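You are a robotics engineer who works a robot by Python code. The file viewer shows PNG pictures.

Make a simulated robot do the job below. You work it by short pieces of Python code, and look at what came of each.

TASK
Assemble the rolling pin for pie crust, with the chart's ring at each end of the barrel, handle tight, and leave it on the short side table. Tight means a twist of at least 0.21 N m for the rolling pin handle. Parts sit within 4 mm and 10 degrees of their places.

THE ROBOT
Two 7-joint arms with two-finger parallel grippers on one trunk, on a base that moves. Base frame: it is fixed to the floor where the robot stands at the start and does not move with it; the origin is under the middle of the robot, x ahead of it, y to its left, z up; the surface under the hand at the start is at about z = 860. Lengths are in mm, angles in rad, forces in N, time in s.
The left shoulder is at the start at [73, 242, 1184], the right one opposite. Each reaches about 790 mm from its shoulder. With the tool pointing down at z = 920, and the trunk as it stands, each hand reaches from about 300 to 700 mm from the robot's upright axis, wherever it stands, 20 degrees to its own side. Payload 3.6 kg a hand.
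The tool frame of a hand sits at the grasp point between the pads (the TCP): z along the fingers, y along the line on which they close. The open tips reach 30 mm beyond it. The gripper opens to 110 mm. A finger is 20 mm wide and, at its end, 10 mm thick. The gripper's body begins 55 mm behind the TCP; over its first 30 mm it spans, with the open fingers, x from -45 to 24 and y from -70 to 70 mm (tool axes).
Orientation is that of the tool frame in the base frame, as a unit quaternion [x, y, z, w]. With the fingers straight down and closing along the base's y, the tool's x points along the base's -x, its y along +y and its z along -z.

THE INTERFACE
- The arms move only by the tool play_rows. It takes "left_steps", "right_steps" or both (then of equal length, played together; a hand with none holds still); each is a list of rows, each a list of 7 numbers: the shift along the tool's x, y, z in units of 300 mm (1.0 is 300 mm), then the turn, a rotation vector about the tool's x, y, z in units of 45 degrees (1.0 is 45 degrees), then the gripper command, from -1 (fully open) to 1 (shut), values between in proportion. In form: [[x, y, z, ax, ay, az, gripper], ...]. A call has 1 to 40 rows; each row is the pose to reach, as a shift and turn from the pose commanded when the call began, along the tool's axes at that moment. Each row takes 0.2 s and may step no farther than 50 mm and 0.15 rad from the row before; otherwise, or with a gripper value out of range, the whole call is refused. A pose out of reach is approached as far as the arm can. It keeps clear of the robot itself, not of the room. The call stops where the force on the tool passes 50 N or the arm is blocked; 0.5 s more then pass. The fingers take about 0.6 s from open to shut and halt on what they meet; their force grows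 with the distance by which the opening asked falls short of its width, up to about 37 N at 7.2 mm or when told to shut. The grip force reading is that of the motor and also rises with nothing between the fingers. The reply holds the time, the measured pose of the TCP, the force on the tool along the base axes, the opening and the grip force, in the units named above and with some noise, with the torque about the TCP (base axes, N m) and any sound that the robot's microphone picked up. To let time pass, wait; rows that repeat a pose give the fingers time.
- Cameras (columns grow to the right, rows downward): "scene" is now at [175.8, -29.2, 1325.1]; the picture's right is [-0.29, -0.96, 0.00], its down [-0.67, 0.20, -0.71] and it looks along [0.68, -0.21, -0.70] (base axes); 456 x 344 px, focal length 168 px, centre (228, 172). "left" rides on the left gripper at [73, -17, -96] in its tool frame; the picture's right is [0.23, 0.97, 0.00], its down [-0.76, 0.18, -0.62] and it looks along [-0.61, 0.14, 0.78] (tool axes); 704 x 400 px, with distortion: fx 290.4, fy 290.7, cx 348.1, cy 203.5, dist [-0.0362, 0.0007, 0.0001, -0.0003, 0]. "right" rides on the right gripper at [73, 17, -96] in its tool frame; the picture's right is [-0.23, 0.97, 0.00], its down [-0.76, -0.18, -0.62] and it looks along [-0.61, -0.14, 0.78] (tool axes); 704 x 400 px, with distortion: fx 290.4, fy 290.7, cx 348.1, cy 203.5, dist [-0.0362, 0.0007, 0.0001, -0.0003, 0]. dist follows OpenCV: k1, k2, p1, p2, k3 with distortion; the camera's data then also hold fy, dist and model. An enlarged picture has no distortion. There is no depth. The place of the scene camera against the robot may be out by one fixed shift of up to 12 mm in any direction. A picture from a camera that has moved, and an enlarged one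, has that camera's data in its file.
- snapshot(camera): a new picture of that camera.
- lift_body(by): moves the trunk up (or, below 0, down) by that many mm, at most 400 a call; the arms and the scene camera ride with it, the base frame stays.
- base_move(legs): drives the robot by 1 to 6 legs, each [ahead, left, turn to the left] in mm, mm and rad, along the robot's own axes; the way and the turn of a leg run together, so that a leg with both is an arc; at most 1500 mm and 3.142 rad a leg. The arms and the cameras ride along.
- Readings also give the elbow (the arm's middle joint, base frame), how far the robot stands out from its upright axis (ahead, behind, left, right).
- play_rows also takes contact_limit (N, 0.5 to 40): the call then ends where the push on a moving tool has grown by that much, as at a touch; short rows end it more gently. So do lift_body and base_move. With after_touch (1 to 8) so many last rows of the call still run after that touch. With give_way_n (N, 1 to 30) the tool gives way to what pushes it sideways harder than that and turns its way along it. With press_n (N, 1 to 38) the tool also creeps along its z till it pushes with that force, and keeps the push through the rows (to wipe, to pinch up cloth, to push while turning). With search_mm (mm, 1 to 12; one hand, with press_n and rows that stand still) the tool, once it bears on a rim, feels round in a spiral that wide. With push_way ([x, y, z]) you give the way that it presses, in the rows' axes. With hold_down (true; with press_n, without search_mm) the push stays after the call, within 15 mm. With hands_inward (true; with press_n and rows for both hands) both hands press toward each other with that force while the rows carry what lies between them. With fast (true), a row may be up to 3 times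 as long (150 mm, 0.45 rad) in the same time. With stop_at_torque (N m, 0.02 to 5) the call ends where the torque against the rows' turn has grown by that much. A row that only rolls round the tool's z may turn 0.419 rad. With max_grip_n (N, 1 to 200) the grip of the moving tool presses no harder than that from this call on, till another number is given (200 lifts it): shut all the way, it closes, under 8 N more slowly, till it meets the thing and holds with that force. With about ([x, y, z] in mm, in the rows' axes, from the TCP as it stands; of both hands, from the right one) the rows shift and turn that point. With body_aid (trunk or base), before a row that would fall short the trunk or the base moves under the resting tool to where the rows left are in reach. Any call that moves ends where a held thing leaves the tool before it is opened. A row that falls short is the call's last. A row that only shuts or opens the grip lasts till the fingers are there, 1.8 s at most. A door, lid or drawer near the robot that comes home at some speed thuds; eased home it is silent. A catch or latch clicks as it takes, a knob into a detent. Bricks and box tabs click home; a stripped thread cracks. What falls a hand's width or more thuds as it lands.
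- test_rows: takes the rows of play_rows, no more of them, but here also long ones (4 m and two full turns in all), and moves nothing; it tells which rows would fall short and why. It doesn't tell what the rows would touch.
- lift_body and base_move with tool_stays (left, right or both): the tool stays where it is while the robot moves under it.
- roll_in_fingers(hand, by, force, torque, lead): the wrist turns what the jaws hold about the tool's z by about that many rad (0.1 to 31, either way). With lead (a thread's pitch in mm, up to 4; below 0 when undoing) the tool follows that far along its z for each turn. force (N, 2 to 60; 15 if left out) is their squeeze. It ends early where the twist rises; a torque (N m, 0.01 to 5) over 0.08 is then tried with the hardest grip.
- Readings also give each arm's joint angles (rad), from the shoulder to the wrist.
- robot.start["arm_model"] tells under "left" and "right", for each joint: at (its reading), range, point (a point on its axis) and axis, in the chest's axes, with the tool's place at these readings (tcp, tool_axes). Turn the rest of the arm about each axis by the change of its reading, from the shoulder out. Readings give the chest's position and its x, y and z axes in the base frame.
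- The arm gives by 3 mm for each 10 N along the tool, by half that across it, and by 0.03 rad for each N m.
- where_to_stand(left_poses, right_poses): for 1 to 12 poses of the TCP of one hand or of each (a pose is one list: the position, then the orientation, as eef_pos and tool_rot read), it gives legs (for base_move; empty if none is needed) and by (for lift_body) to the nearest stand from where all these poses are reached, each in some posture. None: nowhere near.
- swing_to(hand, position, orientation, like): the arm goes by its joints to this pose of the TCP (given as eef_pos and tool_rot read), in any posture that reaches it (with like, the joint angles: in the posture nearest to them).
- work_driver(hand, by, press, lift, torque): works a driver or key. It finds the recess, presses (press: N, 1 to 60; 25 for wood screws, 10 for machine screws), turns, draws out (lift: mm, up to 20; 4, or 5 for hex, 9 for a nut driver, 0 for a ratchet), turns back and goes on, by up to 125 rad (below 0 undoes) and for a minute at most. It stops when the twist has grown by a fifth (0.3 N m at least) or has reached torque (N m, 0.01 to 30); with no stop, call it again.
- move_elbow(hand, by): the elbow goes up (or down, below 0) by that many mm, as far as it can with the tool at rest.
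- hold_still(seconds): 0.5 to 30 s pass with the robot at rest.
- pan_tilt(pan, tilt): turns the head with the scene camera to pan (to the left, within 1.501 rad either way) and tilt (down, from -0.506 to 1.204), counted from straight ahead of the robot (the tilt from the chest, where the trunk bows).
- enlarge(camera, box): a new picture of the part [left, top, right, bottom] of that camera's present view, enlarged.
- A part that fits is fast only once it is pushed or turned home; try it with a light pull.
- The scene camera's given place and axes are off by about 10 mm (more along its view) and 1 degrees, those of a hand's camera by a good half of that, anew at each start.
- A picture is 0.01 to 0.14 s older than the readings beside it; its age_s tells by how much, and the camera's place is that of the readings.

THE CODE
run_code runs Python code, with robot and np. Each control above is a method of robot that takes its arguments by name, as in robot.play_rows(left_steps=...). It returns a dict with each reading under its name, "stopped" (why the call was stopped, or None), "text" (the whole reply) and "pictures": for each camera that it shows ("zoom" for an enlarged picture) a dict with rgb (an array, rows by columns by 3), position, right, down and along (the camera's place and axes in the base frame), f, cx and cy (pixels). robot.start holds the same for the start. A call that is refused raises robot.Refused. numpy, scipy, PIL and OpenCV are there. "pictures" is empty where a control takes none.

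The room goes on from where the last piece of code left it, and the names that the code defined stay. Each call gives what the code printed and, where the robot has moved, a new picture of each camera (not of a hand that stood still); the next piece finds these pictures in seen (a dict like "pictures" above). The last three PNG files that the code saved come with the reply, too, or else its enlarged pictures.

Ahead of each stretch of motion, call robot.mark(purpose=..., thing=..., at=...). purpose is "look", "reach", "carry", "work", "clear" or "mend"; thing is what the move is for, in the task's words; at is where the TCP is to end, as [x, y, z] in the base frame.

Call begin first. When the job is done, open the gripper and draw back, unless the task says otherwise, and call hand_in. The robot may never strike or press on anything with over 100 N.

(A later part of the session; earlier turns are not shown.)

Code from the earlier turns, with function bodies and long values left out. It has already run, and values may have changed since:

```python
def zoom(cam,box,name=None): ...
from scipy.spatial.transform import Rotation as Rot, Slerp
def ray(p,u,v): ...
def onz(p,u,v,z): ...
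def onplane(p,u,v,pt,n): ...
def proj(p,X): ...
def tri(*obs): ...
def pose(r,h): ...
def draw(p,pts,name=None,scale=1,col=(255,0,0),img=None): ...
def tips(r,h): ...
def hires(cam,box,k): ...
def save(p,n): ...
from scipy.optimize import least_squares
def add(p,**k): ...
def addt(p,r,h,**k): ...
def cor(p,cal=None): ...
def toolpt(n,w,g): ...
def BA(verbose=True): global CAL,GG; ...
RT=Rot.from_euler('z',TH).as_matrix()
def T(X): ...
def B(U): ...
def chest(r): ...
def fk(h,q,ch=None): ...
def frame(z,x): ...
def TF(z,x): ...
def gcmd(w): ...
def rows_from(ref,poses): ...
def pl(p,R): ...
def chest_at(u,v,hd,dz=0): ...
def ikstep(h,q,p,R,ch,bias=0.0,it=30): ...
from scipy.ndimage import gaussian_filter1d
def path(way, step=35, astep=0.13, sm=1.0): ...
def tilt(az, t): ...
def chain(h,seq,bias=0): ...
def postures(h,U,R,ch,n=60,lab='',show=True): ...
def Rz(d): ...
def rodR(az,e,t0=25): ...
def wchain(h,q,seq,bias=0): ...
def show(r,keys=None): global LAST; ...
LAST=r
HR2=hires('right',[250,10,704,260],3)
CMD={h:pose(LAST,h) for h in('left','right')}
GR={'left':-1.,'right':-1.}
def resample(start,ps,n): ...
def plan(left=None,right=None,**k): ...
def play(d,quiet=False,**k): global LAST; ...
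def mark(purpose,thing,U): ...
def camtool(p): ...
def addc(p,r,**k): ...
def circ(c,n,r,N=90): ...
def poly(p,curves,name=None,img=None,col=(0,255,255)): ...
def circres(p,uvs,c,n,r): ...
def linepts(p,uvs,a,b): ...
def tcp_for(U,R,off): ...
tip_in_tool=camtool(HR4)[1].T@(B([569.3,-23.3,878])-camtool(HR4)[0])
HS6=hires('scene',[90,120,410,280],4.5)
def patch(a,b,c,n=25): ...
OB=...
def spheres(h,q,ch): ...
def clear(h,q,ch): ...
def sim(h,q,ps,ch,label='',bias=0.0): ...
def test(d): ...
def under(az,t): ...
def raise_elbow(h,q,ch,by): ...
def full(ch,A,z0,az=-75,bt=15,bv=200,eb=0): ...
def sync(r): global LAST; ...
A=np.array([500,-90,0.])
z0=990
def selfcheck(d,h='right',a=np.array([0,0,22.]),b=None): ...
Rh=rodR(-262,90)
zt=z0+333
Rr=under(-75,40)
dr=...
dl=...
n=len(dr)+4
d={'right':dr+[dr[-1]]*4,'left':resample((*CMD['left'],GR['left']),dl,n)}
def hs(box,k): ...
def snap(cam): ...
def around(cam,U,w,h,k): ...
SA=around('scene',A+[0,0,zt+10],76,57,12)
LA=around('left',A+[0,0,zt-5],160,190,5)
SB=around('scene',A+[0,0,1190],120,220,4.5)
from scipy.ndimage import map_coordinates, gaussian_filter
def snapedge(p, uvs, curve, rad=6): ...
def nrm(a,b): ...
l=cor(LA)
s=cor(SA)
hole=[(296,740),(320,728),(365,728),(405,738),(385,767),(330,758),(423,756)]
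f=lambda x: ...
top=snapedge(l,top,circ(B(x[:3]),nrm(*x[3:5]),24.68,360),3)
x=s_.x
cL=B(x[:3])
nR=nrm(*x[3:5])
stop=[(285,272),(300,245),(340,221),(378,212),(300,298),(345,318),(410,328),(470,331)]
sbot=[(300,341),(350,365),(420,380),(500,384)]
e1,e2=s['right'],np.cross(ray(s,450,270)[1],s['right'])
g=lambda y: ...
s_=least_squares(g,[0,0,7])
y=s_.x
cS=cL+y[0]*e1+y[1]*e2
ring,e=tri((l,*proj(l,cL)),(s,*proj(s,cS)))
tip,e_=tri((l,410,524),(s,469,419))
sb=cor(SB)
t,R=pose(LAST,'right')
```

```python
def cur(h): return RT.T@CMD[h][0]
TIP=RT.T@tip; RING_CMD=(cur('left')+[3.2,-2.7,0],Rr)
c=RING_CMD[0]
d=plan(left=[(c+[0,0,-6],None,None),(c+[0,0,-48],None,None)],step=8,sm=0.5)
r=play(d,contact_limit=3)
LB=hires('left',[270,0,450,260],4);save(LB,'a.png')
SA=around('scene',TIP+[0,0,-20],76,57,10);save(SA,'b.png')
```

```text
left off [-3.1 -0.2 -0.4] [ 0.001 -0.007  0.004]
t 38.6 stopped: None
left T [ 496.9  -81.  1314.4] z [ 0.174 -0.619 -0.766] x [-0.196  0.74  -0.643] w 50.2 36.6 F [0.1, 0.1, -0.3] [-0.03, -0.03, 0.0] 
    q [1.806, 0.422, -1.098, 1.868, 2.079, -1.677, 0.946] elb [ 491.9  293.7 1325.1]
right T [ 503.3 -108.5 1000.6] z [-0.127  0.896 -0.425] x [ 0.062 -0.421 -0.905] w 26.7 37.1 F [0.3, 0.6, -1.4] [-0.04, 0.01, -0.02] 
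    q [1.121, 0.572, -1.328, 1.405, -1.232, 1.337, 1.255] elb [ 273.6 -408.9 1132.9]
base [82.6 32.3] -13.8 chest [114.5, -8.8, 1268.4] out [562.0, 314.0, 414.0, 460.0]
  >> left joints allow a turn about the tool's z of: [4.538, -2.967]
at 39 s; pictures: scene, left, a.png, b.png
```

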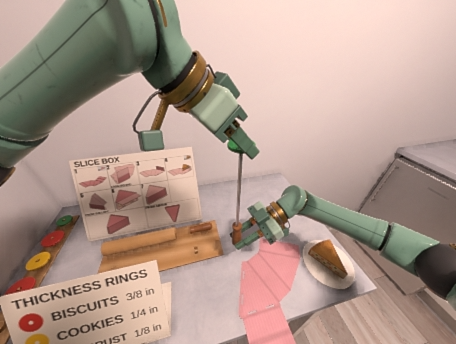

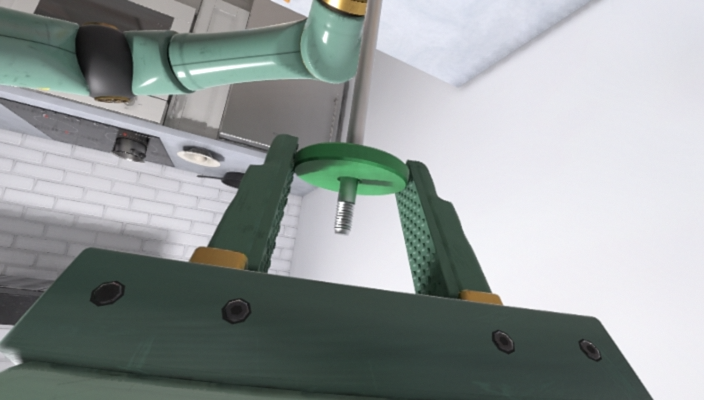

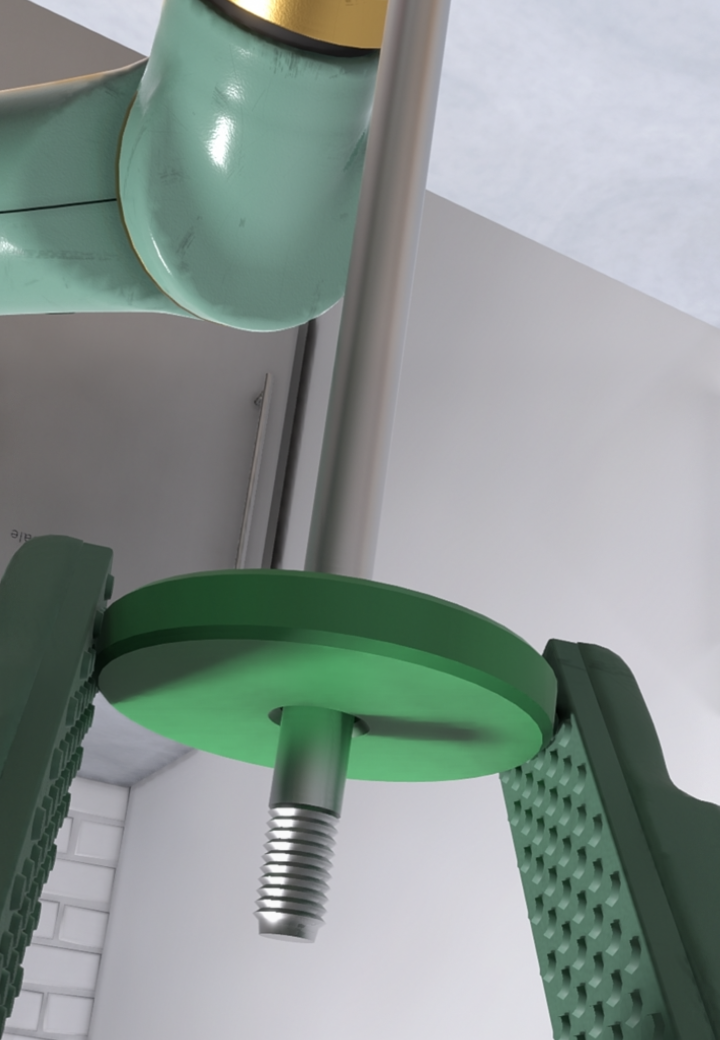

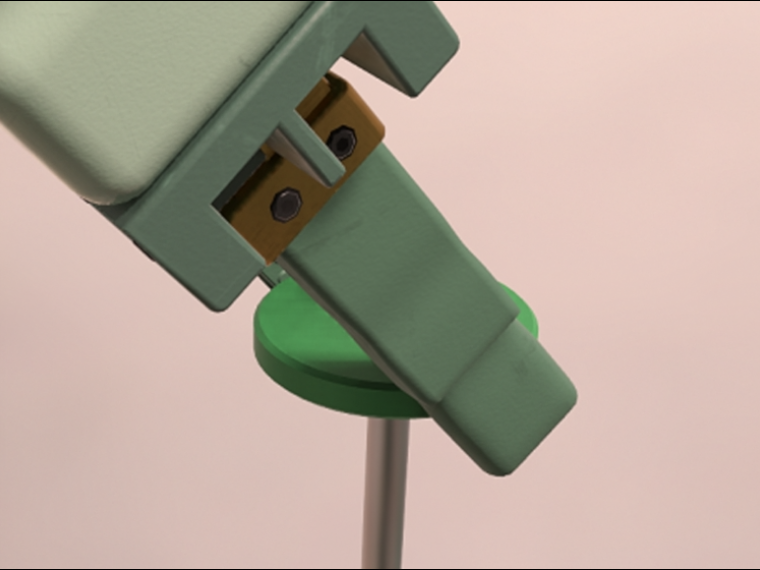

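```python
d=plan(left=[(c+[-1.0,0.2,-272],None,None)],step=13,sm=1)
test(d)
mark('carry','green ring down the rod',c+[-1,0,-272])
r=play(d)
LB=hires('left',[250,0,480,260],3.5);save(LB,'a.png')
SA=around('scene',TIP+[0,0,-260],76,57,10);save(SA,'b.png')
```

```text
left  22 err 0.001 m 0.44 dq 0.04 [ 1.26  0.51 -1.24  2.07  1.46 -1.42  0.82] elb [ 478.  318. 1166.] {}
every row is in reach
left off [-0.8  0.1  0.7] [-0.001 -0.007  0.002]
t 43.3 stopped: None
left T [ 498.2  -80.6 1091.5] z [ 0.173 -0.621 -0.764] x [-0.195  0.739 -0.645] w 50.2 36.9 F [-0.8, -0.6, -0.6] [-0.01, 0.04, -0.02] 
    q [1.264, 0.506, -1.246, 2.07, 1.445, -1.415, 0.827] elb [ 477.3  318.7 1169. ]
right T [ 503.5 -108.4 1000.6] z [-0.128  0.897 -0.423] x [ 0.061 -0.418 -0.906] w 26.7 36.5 F [1.9, 0.3, -1.5] [-0.01, 0.08, 0.0] 
    q [1.119, 0.571, -1.326, 1.401, -1.229, 1.337, 1.251] elb [ 272.1 -409.3 1132.5]
base [82.6 32.3] -13.8 chest [114.4, -8.7, 1268.9] out [562.0, 314.0, 436.0, 460.0]
  >> left joints allow a turn about the tool's z of: [3.84, -2.094]
at 43 s; pictures: scene, left, a.png, b.png
```

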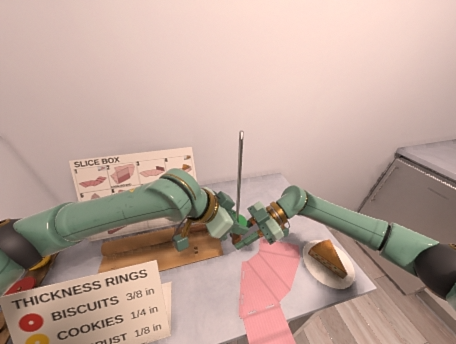

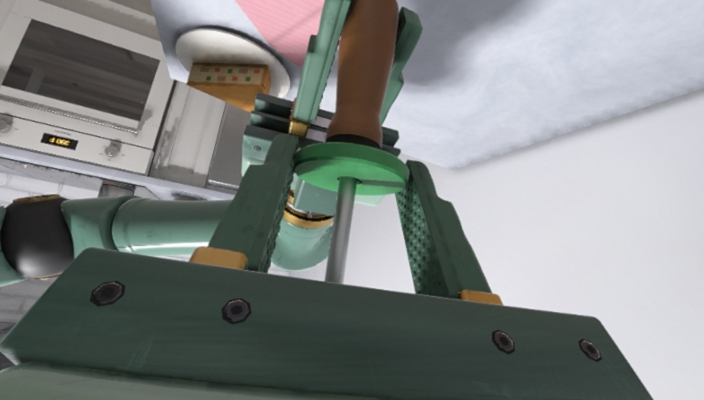

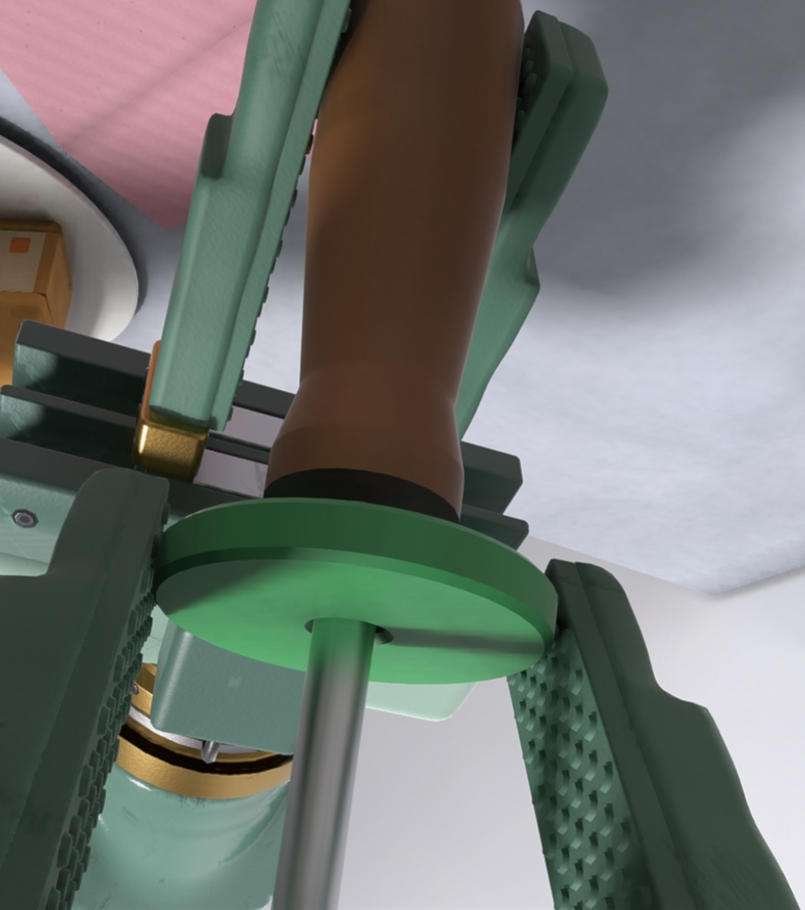

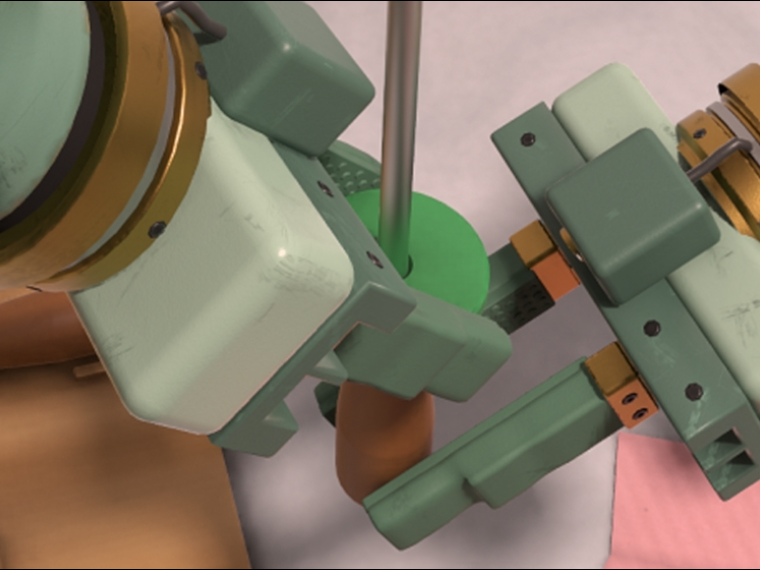

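```python
Rp=tilt(91.5,15)
def hold(h,w,n=2): return [(*CMD[h],gcmd(w))]*n
def plan_after_open(h,w,way,n=2,**k):
    g=GR[h];GR[h]=gcmd(w);d=plan(**{h:way},**k);GR[h]=g;d[h]=hold(h,w,n)+d[h];return d
c=cur('left')
d=plan_after_open('left',68,[(c+[-8,50,15],Rr,68),([610,120,1100],tilt(95,-10),68),([641,197,1030],Rp,68),([641,205,965],Rp,68)],n=1)
test(d)
mark('reach','barrel',[641,214,898])
r=play(d)
LB=hires('left',[200,0,520,290],3.2);save(LB,'a.png')
SA=around('scene',TIP+[0,0,-260],76,57,8);save(SA,'b.png')
RB=hires('right',[30,0,330,170],4);save(RB,'c.png')
```

```text
left  18 err 0.001 m 0.35 dq 0.13 [ 1.36  0.73 -1.5   1.49  1.91 -2.03  0.15] elb [ 467.  381. 1196.] {}
every row is in reach
left off [-0.7  0.9 -0.1] [ 0.002 -0.004 -0.002]
t 47.5 stopped: None
left T [640.3 205.9 964.9] z [-0.002  0.26  -0.966] x [-0.025  0.965  0.26 ] w 68.1 0.0 F [-0.3, 0.5, -0.6] [-0.03, 0.02, -0.01] 
    q [1.363, 0.735, -1.503, 1.504, 1.902, -2.03, 0.155] elb [ 464.1  385.7 1194.4]
right T [ 503.3 -108.4 1000.7] z [-0.127  0.897 -0.423] x [ 0.063 -0.418 -0.906] w 26.7 36.8 F [-0.6, 0.8, -0.9] [-0.04, -0.01, -0.01] 
    q [1.119, 0.572, -1.325, 1.405, -1.229, 1.337, 1.251] elb [ 271.7 -410.3 1131.7]
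base [82.6 32.3] -13.8 chest [114.6, -8.6, 1267.9] out [569.0, 314.0, 498.0, 460.0]
  >> left joints allow a turn about the tool's z of: [3.316, -2.967]
at 48 s; pictures: scene, left, a.png, b.png, c.png
```

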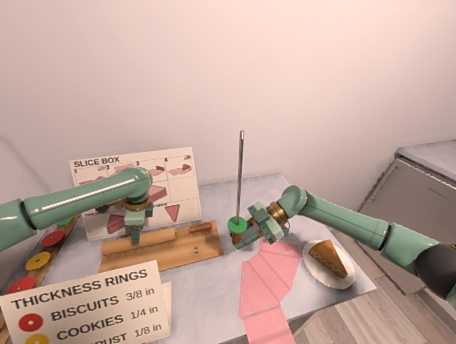

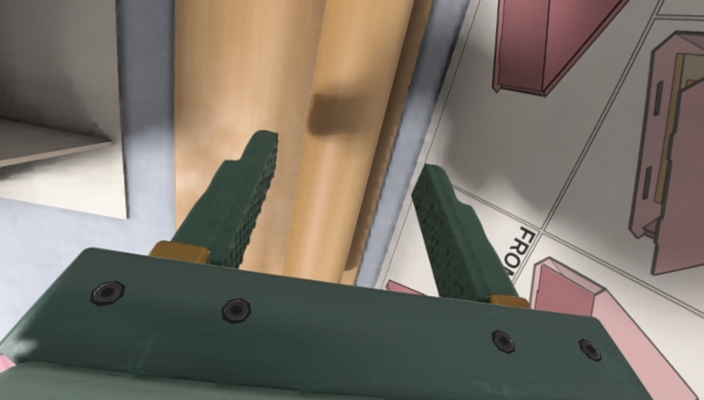

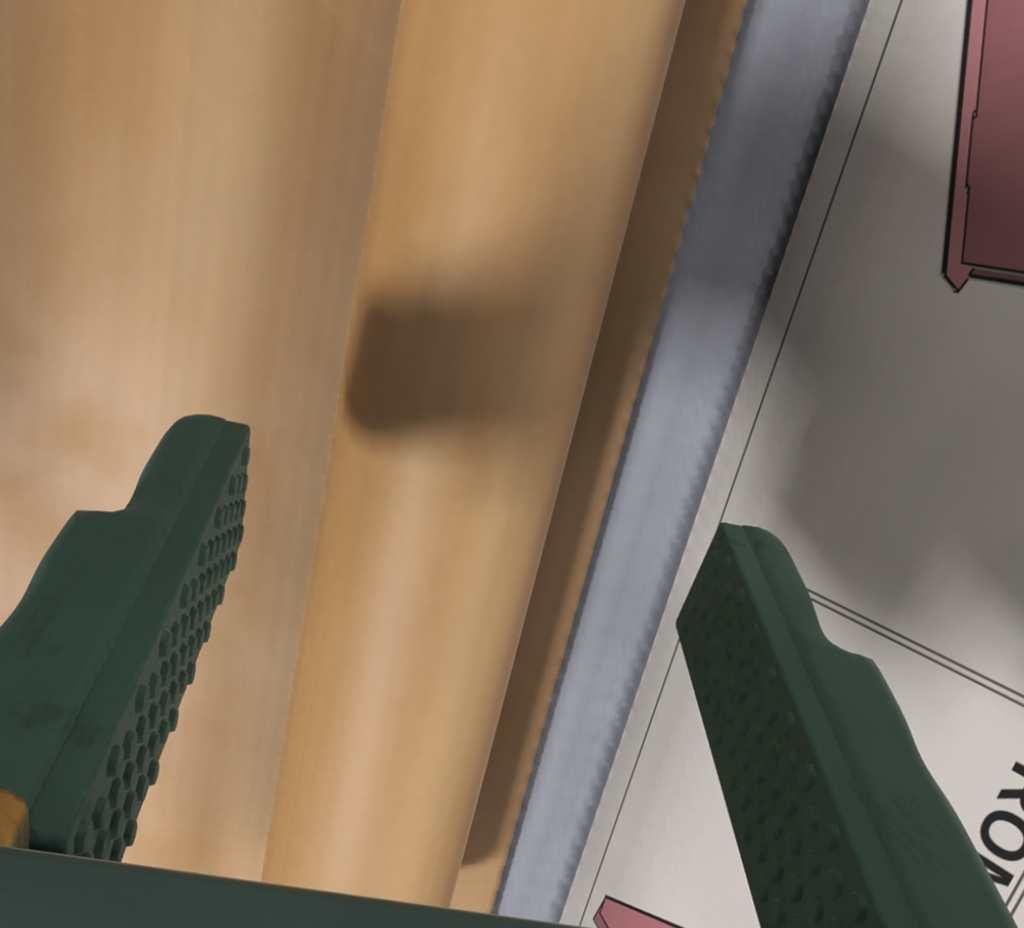

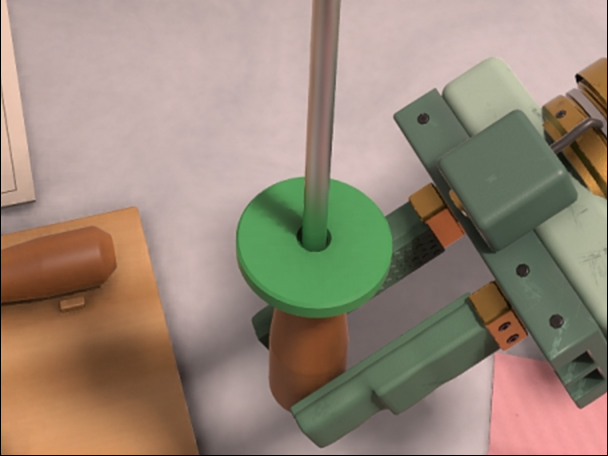

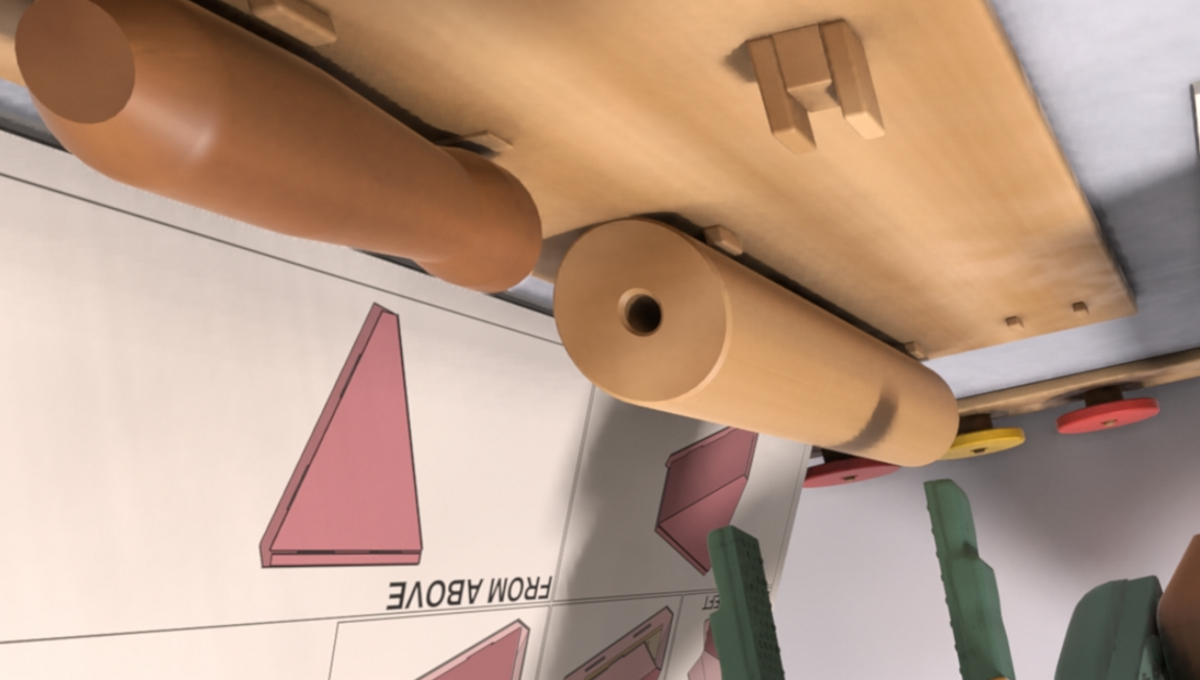

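```python
l=cor(LB)
edgeL=[(401,2),(359,265),(320,520),(263,872)];edgeR=[(684,2),(600,320),(525,610),(449,900)]
def cylres(p,eL,eR,a,b,r):
    b=b/np.linalg.norm(b);return np.concatenate([np.abs(linepts(p,eL,a,b)[:,1])-r,np.abs(linepts(p,eR,a,b)[:,1])-r])
s_=least_squares(lambda x:cylres(l,edgeL,edgeR,B([x[0],217,x[1]]),B([x[2],1,x[3]]),22.5),[641,886,-.025,0]);print(s_.x,s_.fun)
print('end',T(tri((cor(RB),641,312),(cor(HR2),412,414))[0]),'butt',T(tri((cor(RB),75,55),(cor(HR2),121,369))[0]))
s6=cor(HS6);print(T(onz(s6,506,341,886)),T(onz(s6,783,431,886)))
S7=hs([90,210,240,280],6);save(S7,'a.png')
```

```text
[636.738 886.081  -0.023   0.015] [ 0.024  0.084 -0.179  0.07   0.053 -0.099  0.044  0.   ]
end [638.3  97.6 890.9] butt [647.4 -37.9 882.3]
[634.  345.4 886. ] [641.8  98.6 886. ]
at 48 s; pictures: a.png
```

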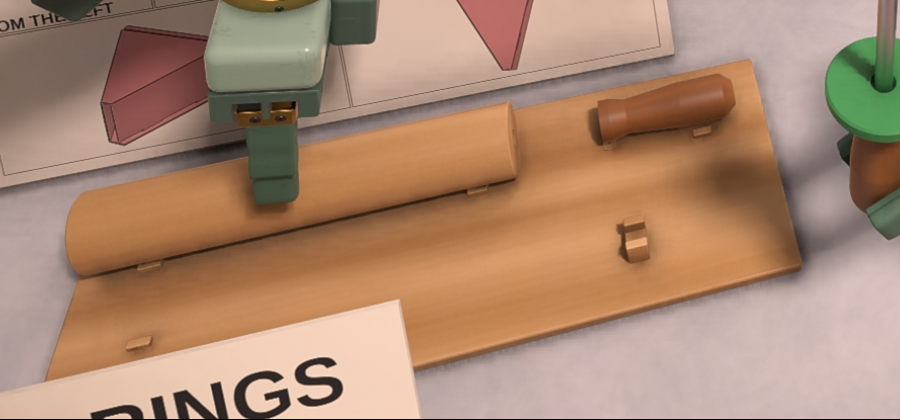

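```python
def camoff(h):
    p=snap(h);return RT.T@(camtool(p)[0]-CMD[h][0])
o=camoff('left');print(o)
tb=tcp_for([636.7,218,887],Rp,[0,0,16])-o
r=play(plan(left=[(tb+[0,-4,28],Rp,None),(tb,Rp,None)],step=20),quiet=True);print(r['left_force'],r['stopped'])
r=play({'left':hold('left',0,1)})
p=snap('left');t,R=camtool(p);bar_c=R.T@(B([636.7,218,887])-t);bar_d=R.T@B([-.024,1,0]);print(bar_c,bar_d)
Rb=under(-75,75)
d=plan(left=[(tb+[0,0,60],Rp,None),([630,190,1120],tilt(91.5,0),None),(TIP+[15,120,130],under(-78,50),None),(tcp_for(TIP+[0,0,120+32],Rb,bar_c)+[-5,30,10],Rb,None),(tcp_for(TIP+[0,0,120+22],Rb,bar_c),Rb,None)])
test(d);selfcheck(d,'left',bar_c-bar_d*50,bar_c+bar_d*120);selfcheck(d,'left',bar_c+bar_d*50,bar_c-bar_d*120)
def rodgap(d,a,b,r):
    out=[]
    for p,R,_ in d['left']:
        pts=np.array([p+R@(a+t*(b-a)) for t in np.linspace(0,1,13)]+[p+R@[84,-20,-110]])@RT
        g=np.linalg.norm(np.stack([pts[:,0]-TIP[0],pts[:,1]-TIP[1],np.maximum(0,pts[:,2]-TIP[2])],1),axis=1).min()
        out.append((round(g-r),round(OB['chart'].query(pts)[0].min()-r)))
    print(out)
rodgap(d,bar_c-bar_d*120,bar_c+bar_d*120,22)
```

```text
[-0.733  1.411 -1.192]
left off [ 0.3  0.2 -0.2] [-0.001 -0.005  0.001]
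[0.4, 0.0, 0.4] None
left off [ 0.8  0.3 -0.6] [-0.002 -0.002 -0.001]
t 50.5 stopped: None
left T [638.3 212.7 903. ] z [-0.004  0.257 -0.966] x [-0.025  0.966  0.257] w 44.5 37.0 F [-0.5, 0.4, 0.2] [-0.01, 0.0, -0.01] 
    q [1.236, 0.705, -1.492, 1.414, 1.74, -1.883, 0.049] elb [ 460.3  376.9 1162.8]
right T [ 503.5 -108.4 1000.6] z [-0.129  0.898 -0.421] x [ 0.063 -0.417 -0.907] w 26.7 37.7 F [-1.1, -0.5, -2.3] [-0.02, -0.01, 0.0] 
    q [1.119, 0.572, -1.325, 1.405, -1.229, 1.337, 1.251] elb [ 271.7 -410.3 1131.7]
base [82.6 32.3] -13.8 chest [114.7, -8.7, 1267.9] out [566.0, 314.0, 490.0, 460.0]
  >> left_mean force: [0.09, 0.32, 0.03]
  >> right_mean force: [-0.22, 0.02, -1.67]
  >> left joints allow a turn about the tool's z of: [2.967, -2.967]
[-0.408 -1.048 16.119] [0.966 0.003 0.26 ]
left  26 err 0.001 m 0.31 dq 0.17 [ 1.89  0.55 -0.97  1.9   1.78 -1.14  0.82] elb [ 481.  333. 1346.] {'slice': (41, 'body', 0)}
every row is in reach
(25, (266, 'wrist'), (204, 'fore'), 272, 223)
(7, (343, 'body'), (201, 'fore'), 324, 482)
(18, (328, 'motor'), (204, 'fore'), 244, 230)
(21, (299, 'motor'), (204, 'fore'), 255, 211)
(6, (236, 'body'), (198, 'fore'), 331, 471)
(0, (284, 'body'), (196, 'fore'), 366, 609)
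(17, (370, 'motor'), (202, 'fore'), 278, 242)
(21, (400, 'wrist'), (202, 'fore'), 293, 214)
[(211, 125), (211, 125), (210, 128), (208, 136), (204, 150), (199, 142), (194, 137), (187, 135), (176, 134), (163, 133), (148, 134), (134, 140), (120, 150), (110, 162), (112, 178), (122, 196), (129, 217), (131, 239), (126, 262), (110, 283), (82, 303), (49, 323), (23, 339), (7, 347), (1, 349), (0, 349)]
at 51 s; pictures: scene, left
```

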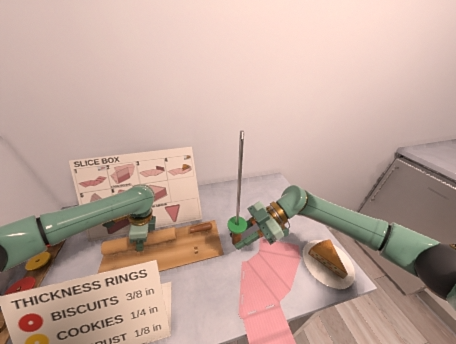

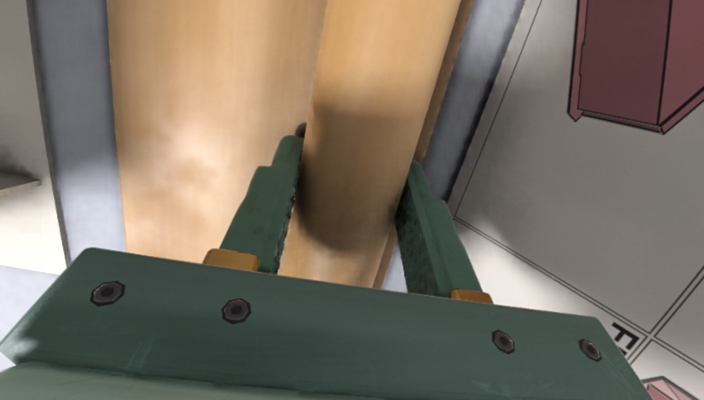

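```python
mark('carry','barrel onto the rod',tcp_for(TIP+[0,0,142],Rb,bar_c))
r=play(d)
LB=hires('left',[260,0,480,290],3.2);save(LB,'a.png')
SA=around('scene',TIP+[0,0,20],76,76,12);save(SA,'b.png')
SB=hs([190,0,300,260],4);save(SB,'c.png')
```

```text
left off [-3.5  0.5 -1.3] [ 0.003 -0.007 -0.001]
t 56.2 stopped: None
left T [ 495.5  -75.8 1466.2] z [ 0.251 -0.933 -0.26 ] x [-0.06   0.253 -0.966] w 44.5 37.4 F [-0.1, -0.2, -2.5] [0.01, -0.01, 0.02] 
    q [1.876, 0.541, -0.949, 1.915, 1.772, -1.161, 0.829] elb [ 482.9  330.9 1343. ]
right T [ 503.5 -108.5 1000.6] z [-0.129  0.898 -0.421] x [ 0.063 -0.417 -0.907] w 26.7 37.4 F [0.1, 0.7, -1.2] [-0.06, 0.01, 0.01] 
    q [1.119, 0.572, -1.325, 1.405, -1.229, 1.337, 1.251] elb [ 271.7 -410.3 1131.7]
base [82.6 32.3] -13.8 chest [114.6, -8.9, 1268.1] out [562.0, 314.0, 455.0, 460.0]
  >> left joints allow a turn about the tool's z of: [3.84, -2.269]
at 56 s; pictures: scene, left, a.png, b.png, c.png
```

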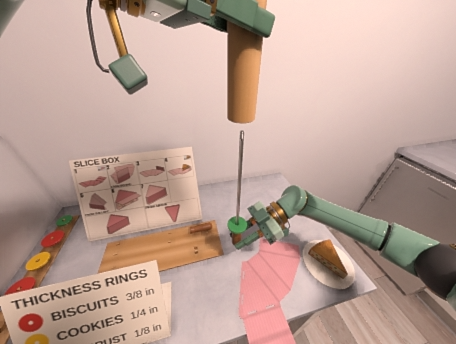

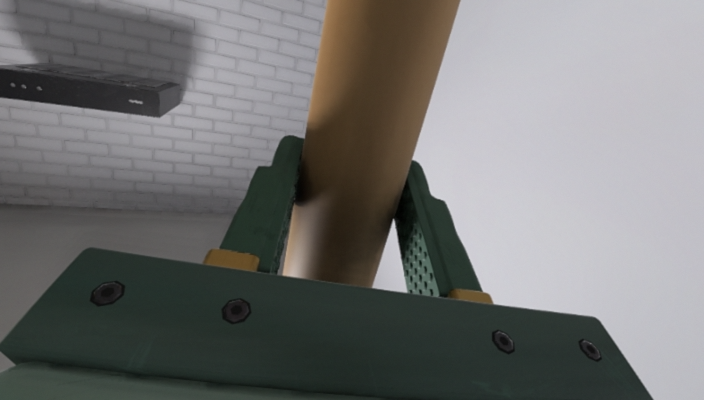

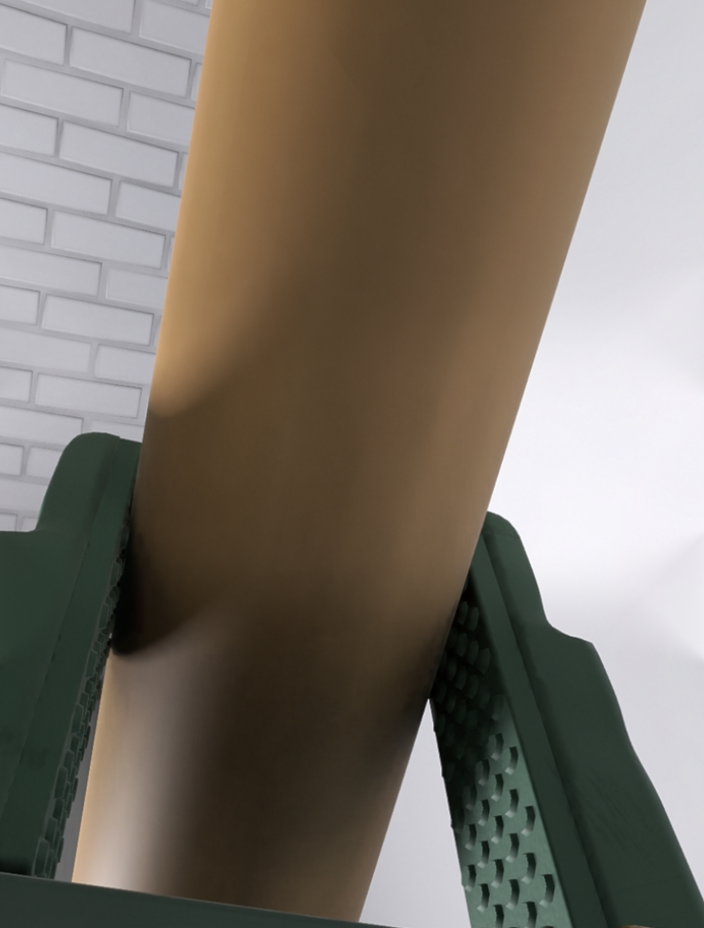

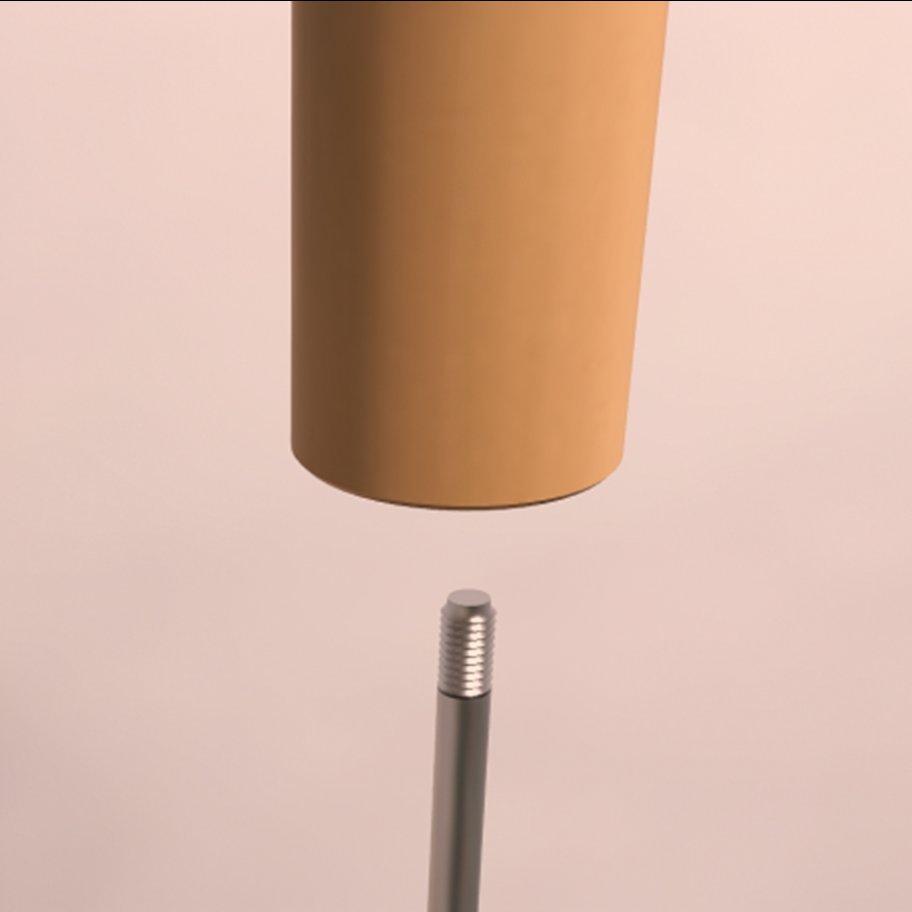

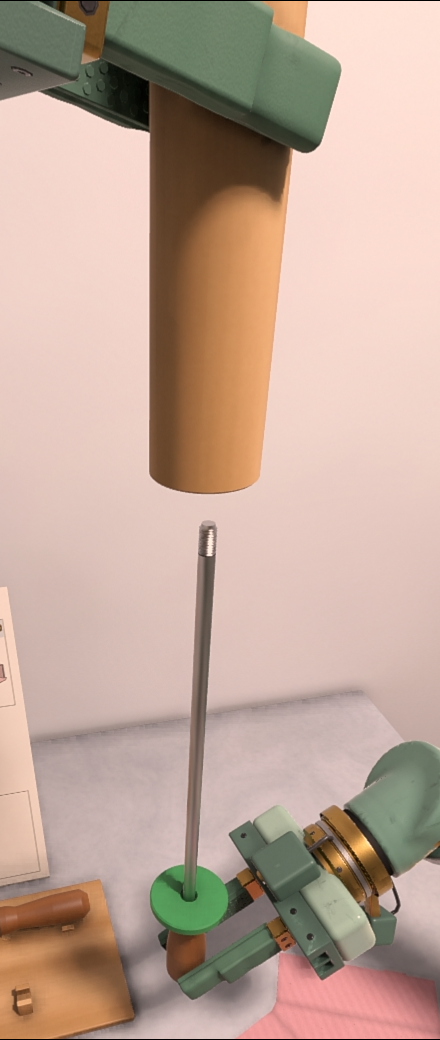

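```python
def edgeline(p,a,b,n=15,rad=4):
    im=gaussian_filter(p['rgb'].astype(float),(1,1,0));a=np.array(a,float);b=np.array(b,float);t=(b-a)/np.linalg.norm(b-a);nn=np.array([-t[1],t[0]]);s=np.arange(-rad,rad+.01,.2);ts=np.linspace(0.03,0.97,n);off=[]
    for k in ts:
        uv=a+k*(b-a);v=sum(np.stack([map_coordinates(im[...,c],[uv[1]+s*nn[1]+j*t[1],uv[0]+s*nn[0]+j*t[0]],order=1) for c in range(3)],1) for j in(-3,0,3))
        off.append(s[np.argmax(gaussian_filter1d(np.linalg.norm(np.gradient(v,axis=0),axis=1),3))])
    f=least_squares(lambda x:x[0]+x[1]*ts-off,[0,0],loss='soft_l1',f_scale=.3).x
    return [a+nn*f[0],b+nn*(f[0]+f[1])]
def midplane(p,e1,e2):
    ns=[]
    for e in(e1,e2):
        e=edgeline(p,*e);n=np.cross(ray(p,*e[0])[1],ray(p,*e[1])[1]);ns.append(n/np.linalg.norm(n))
    n=ns[0]+ns[1];return p['position'],n/np.linalg.norm(n),np.arccos(ns[0]@ns[1])/2
def meet(p1,p2,z): return np.linalg.solve(np.array([p1[1],p2[1],[0,0,1]]),[p1[0]@p1[1],p2[0]@p2[1],z])
l=cor(LB);s=cor(SA);sb=cor(SB)
mL=midplane(l,[(210,3),(73,875)],[(645,3),(360,915)]);mS=midplane(s,[(292,5),(291,435)],[(669,5),(623,445)]);mB=midplane(sb,[(150,140),(149,465)],[(291,160),(261,465)])
for z in(1343,1463):
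    X=meet(mL,mS,z);print(T(X),T(meet(mL,mB,z)),'r',np.linalg.norm((X-mL[0])[:2])*np.sin(mL[2]),np.linalg.norm((X-mS[0])[:2])*np.sin(mS[2]))
t,R=camtool(LB);print('kin',T(t+R@(bar_c+120*bar_d)),T(t+R@bar_c))
print('tip',T(onplane(s,469,597,B(TIP),B([1,0,0]))),TIP)
mR=midplane(sb,[(198,560),(183,860)],[(214,560),(198,860)]);pu=(B([502,0,0]),B([1,0,0]))
print('rod',T(meet(mR,pu,1320)),T(meet(mR,pu,1070)))
s_=least_squares(lambda x:circres(s,[(340,491),(400,506),(470,511),(540,504),(600,482)],meet(mL,mS,x[0]),[0,0,1],21.8),[1343]);print('bottom',s_.x)
```

```text
[ 500.2  -89.7 1343. ] [ 500.2  -89.7 1343. ] r 22.593066919035437 22.89488499766814
[ 498.9  -90.  1463. ] [ 498.9  -90.  1463. ] r 22.542535058196613 22.7985981765537
kin [ 499.4  -91.2 1342.3] [ 498.1  -91.2 1462.4]
tip [ 502.   -93.4 1321.8] [ 502.015  -91.713 1321.728]
rod [ 502.   -93.2 1320. ] [ 502.   -93.1 1070. ]
bottom [1343.771]
at 56 s; pictures: none, as the robot has not moved
```

```python
def adj(h,shift,rv=(0,0,0),about=None):
    # table-frame shift and small turn about a table-frame point
    Q=Rot.from_rotvec(rv).as_matrix();c=cur(h);a=c if about is None else np.array(about,float)
    return a+Q@(c-a)+np.array(shift,float),RT@Q@RT.T@CMD[h][1]
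c,Rb2=adj('left',[2.2,-3.8,0],[-0.002,0.015,0],[500.2,-89.7,1343])
d=plan(left=[(c+[0,0,-8],Rb2,None),(c+[0,0,-62],Rb2,None)],step=8,sm=0.5)
r=play(d,contact_limit=3)
SA=around('scene',TIP+[0,0,-10],76,76,8);save(SA,'b.png')
```

```text
left off [-0.9 -0.7 -1.5] [ 0.002 -0.004  0.001]
t 59.3 stopped: None
left T [ 502.1  -80.5 1404. ] z [ 0.248 -0.933 -0.261] x [-0.078  0.25  -0.965] w 44.5 37.3 F [-0.1, 0.3, -2.2] [0.11, 0.04, -0.03] 
    q [1.728, 0.583, -0.983, 2.04, 1.611, -1.079, 0.859] elb [ 488.1  341.1 1301.9]
right T [ 503.6 -108.5 1000.5] z [-0.132  0.898 -0.419] x [ 0.056 -0.415 -0.908] w 26.7 36.9 F [0.3, -1.0, -1.7] [0.16, 0.25, -0.02] 
    q [1.119, 0.569, -1.325, 1.4, -1.225, 1.342, 1.251] elb [ 274.  -406.6 1126.6]
base [82.6 32.3] -13.8 chest [114.7, -8.9, 1268.1] out [563.0, 314.0, 466.0, 460.0]
  >> left joints allow a turn about the tool's z of: [3.84, -2.094]
at 59 s; pictures: scene, left, b.png
```

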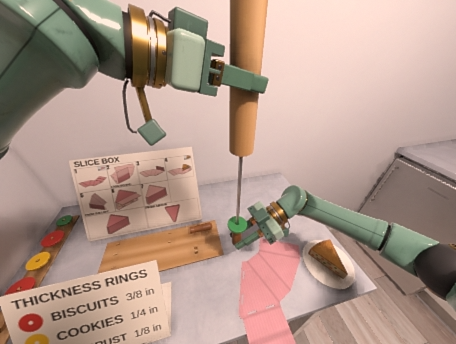

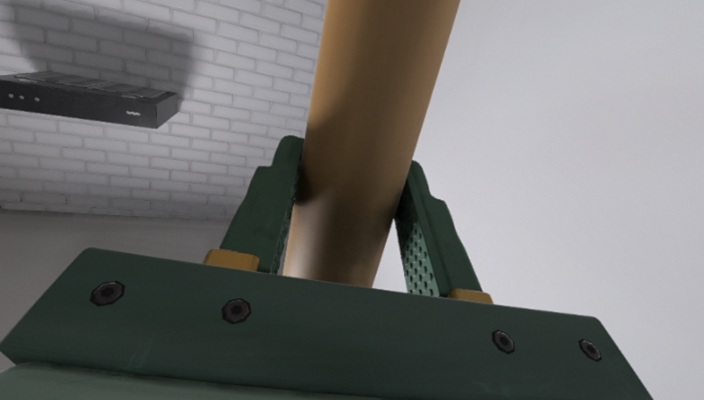

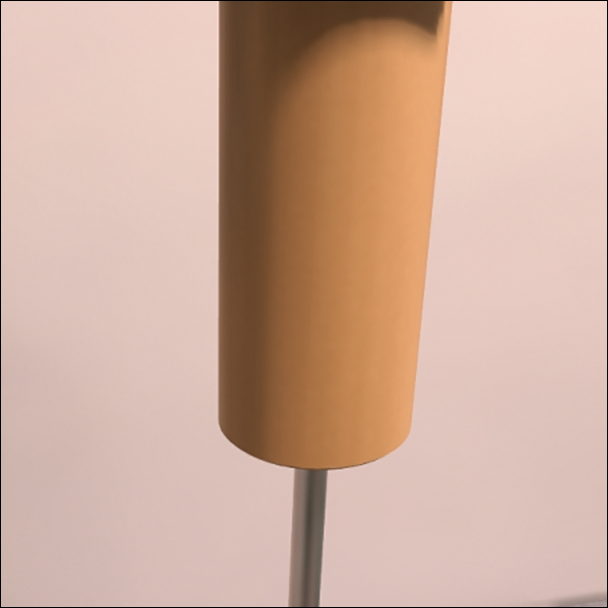

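```python
c=cur('left')
d=plan(left=[(c+[-2.5,0.8,-15],None,None),(c+[-3.8,1.2,-213],None,None)],step=12,sm=1)
test(d)
mark('carry','barrel down the rod',c+[-3.8,1.2,-213])
r=play(d)
SA=around('scene',TIP+[0,0,-255],76,57,9);save(SA,'a.png')
SB=around('scene',TIP+[0,0,-10],76,57,9);save(SB,'b.png')
```

```text
left  22 err 0.001 m 0.25 dq 0.04 [ 1.14  0.68 -1.1   2.26  0.99 -0.82  0.78] elb [ 456.  374. 1151.] {}
every row is in reach
left off [-0.8 -0.3 -2.2] [ 0.001 -0.008 -0.001]
t 63.9 stopped: None
left T [ 498.4  -78.9 1190.3] z [ 0.247 -0.934 -0.26 ] x [-0.073  0.249 -0.966] w 44.5 37.0 F [-0.7, -0.2, -1.5] [0.08, -0.04, -0.03] 
    q [1.14, 0.677, -1.101, 2.262, 0.97, -0.826, 0.785] elb [ 455.5  375.6 1151.8]
right T [ 503.6 -108.4 1000.4] z [-0.13   0.897 -0.422] x [ 0.061 -0.418 -0.906] w 26.7 36.5 F [0.8, -0.3, -2.3] [-0.09, 0.18, 0.0] 
    q [1.121, 0.571, -1.326, 1.405, -1.229, 1.337, 1.253] elb [ 271.7 -411.1 1132. ]
base [82.6 32.3] -13.8 chest [114.7, -8.9, 1268.1] out [562.0, 314.0, 489.0, 460.0]
  >> left joints allow a turn about the tool's z of: [5.934, -2.618]
at 64 s; pictures: scene, left, a.png, b.png
```

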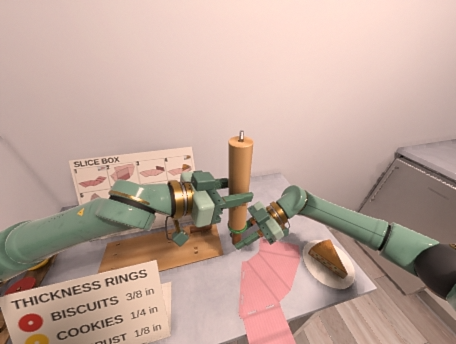

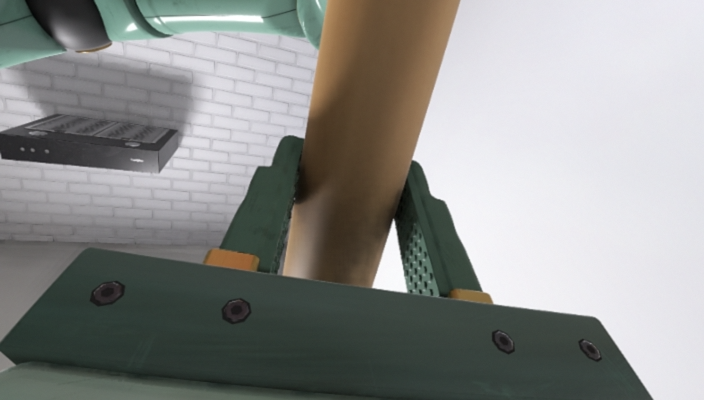

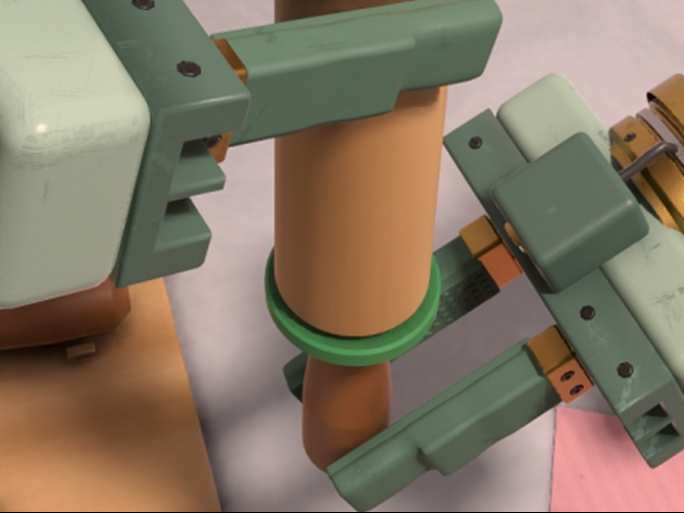

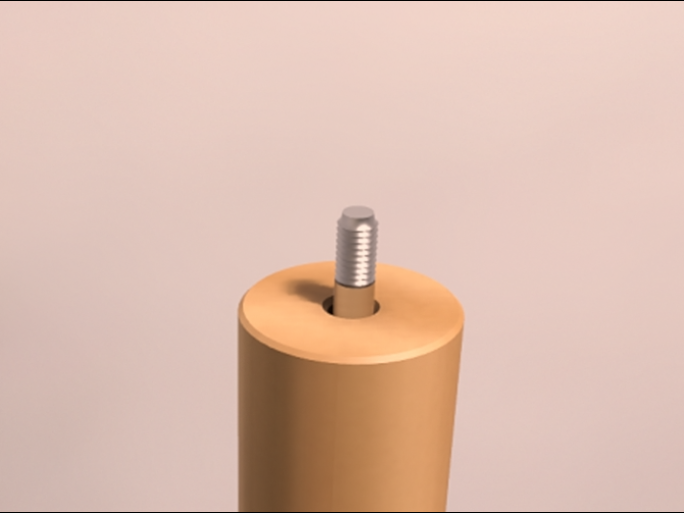

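```python
RG2=under(18,40);t2=tcp_for([807.5,532.5,881.5],RG2,[2,0,21.5]);c=cur('left')
d=plan_after_open('left',72,[(c+[-10,65,10],Rb,72),([670,160,1200],under(-45,45),72),([745,390,1190],under(0,40),72),([765,512,1110],RG2,72),(t2+[-3,-1,55],RG2,72)],n=2)
test(d)
print([round(OB['slice'].query(np.array([p+R@[0,y,30] for y in(-50,50)])@RT)[0].min()) for p,R,_ in d['left']])
```

```text
left  31 err 0.001 m 0.14 dq 0.12 [ 1.16  1.07 -1.34  0.9   1.32 -0.73  0.8 ] elb [ 402.  474. 1189.] {'slice': (27, 'body', 29), 'wall': (15, 'body', 29)}
every row is in reach
[298, 298, 298, 297, 295, 287, 271, 250, 227, 205, 183, 162, 145, 133, 124, 117, 111, 105, 100, 95, 80, 63, 48, 46, 53, 60, 71, 85, 97, 103, 104]
at 64 s; pictures: scene
```

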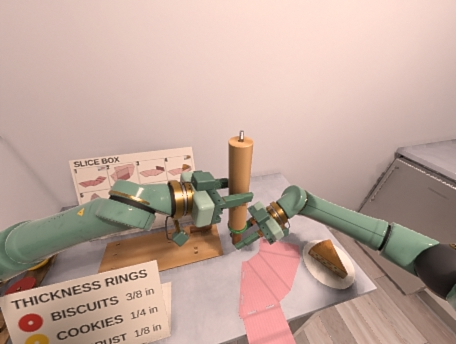

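```python
mark('reach','second green ring',t2)
r=play(d)
LB=hires('left',[250,0,480,200],4.5);save(LB,'a.png')
SB=around('scene',TIP+[0,0,-10],76,57,9);save(SB,'b.png')
```

```text
left off [-0.5 -0.4  0. ] [ 0.004 -0.005 -0.   ]
t 70.6 stopped: None
left T [792.4 527.3 954.3] z [ 0.615  0.202 -0.762] x [-0.725 -0.234 -0.647] w 72.2 0.0 F [-0.4, -0.5, 0.2] [0.02, -0.02, 0.01] 
    q [1.136, 1.077, -1.307, 0.913, 1.286, -0.742, 0.81] elb [ 395.8  473.7 1187.4]
right T [ 503.5 -109.1 1000.3] z [-0.131  0.897 -0.423] x [ 0.064 -0.418 -0.906] w 26.7 37.1 F [0.0, -0.2, -3.9] [-0.08, 0.0, -0.03] 
    q [1.119, 0.571, -1.326, 1.403, -1.23, 1.335, 1.25] elb [ 273.2 -406.2 1131. ]
base [82.6 32.3] -13.8 chest [114.6, -8.6, 1268.8] out [620.0, 314.0, 701.0, 460.0]
  >> left joints allow a turn about the tool's z of: [3.84, -2.269]
at 71 s; pictures: scene, left, a.png, b.png
```

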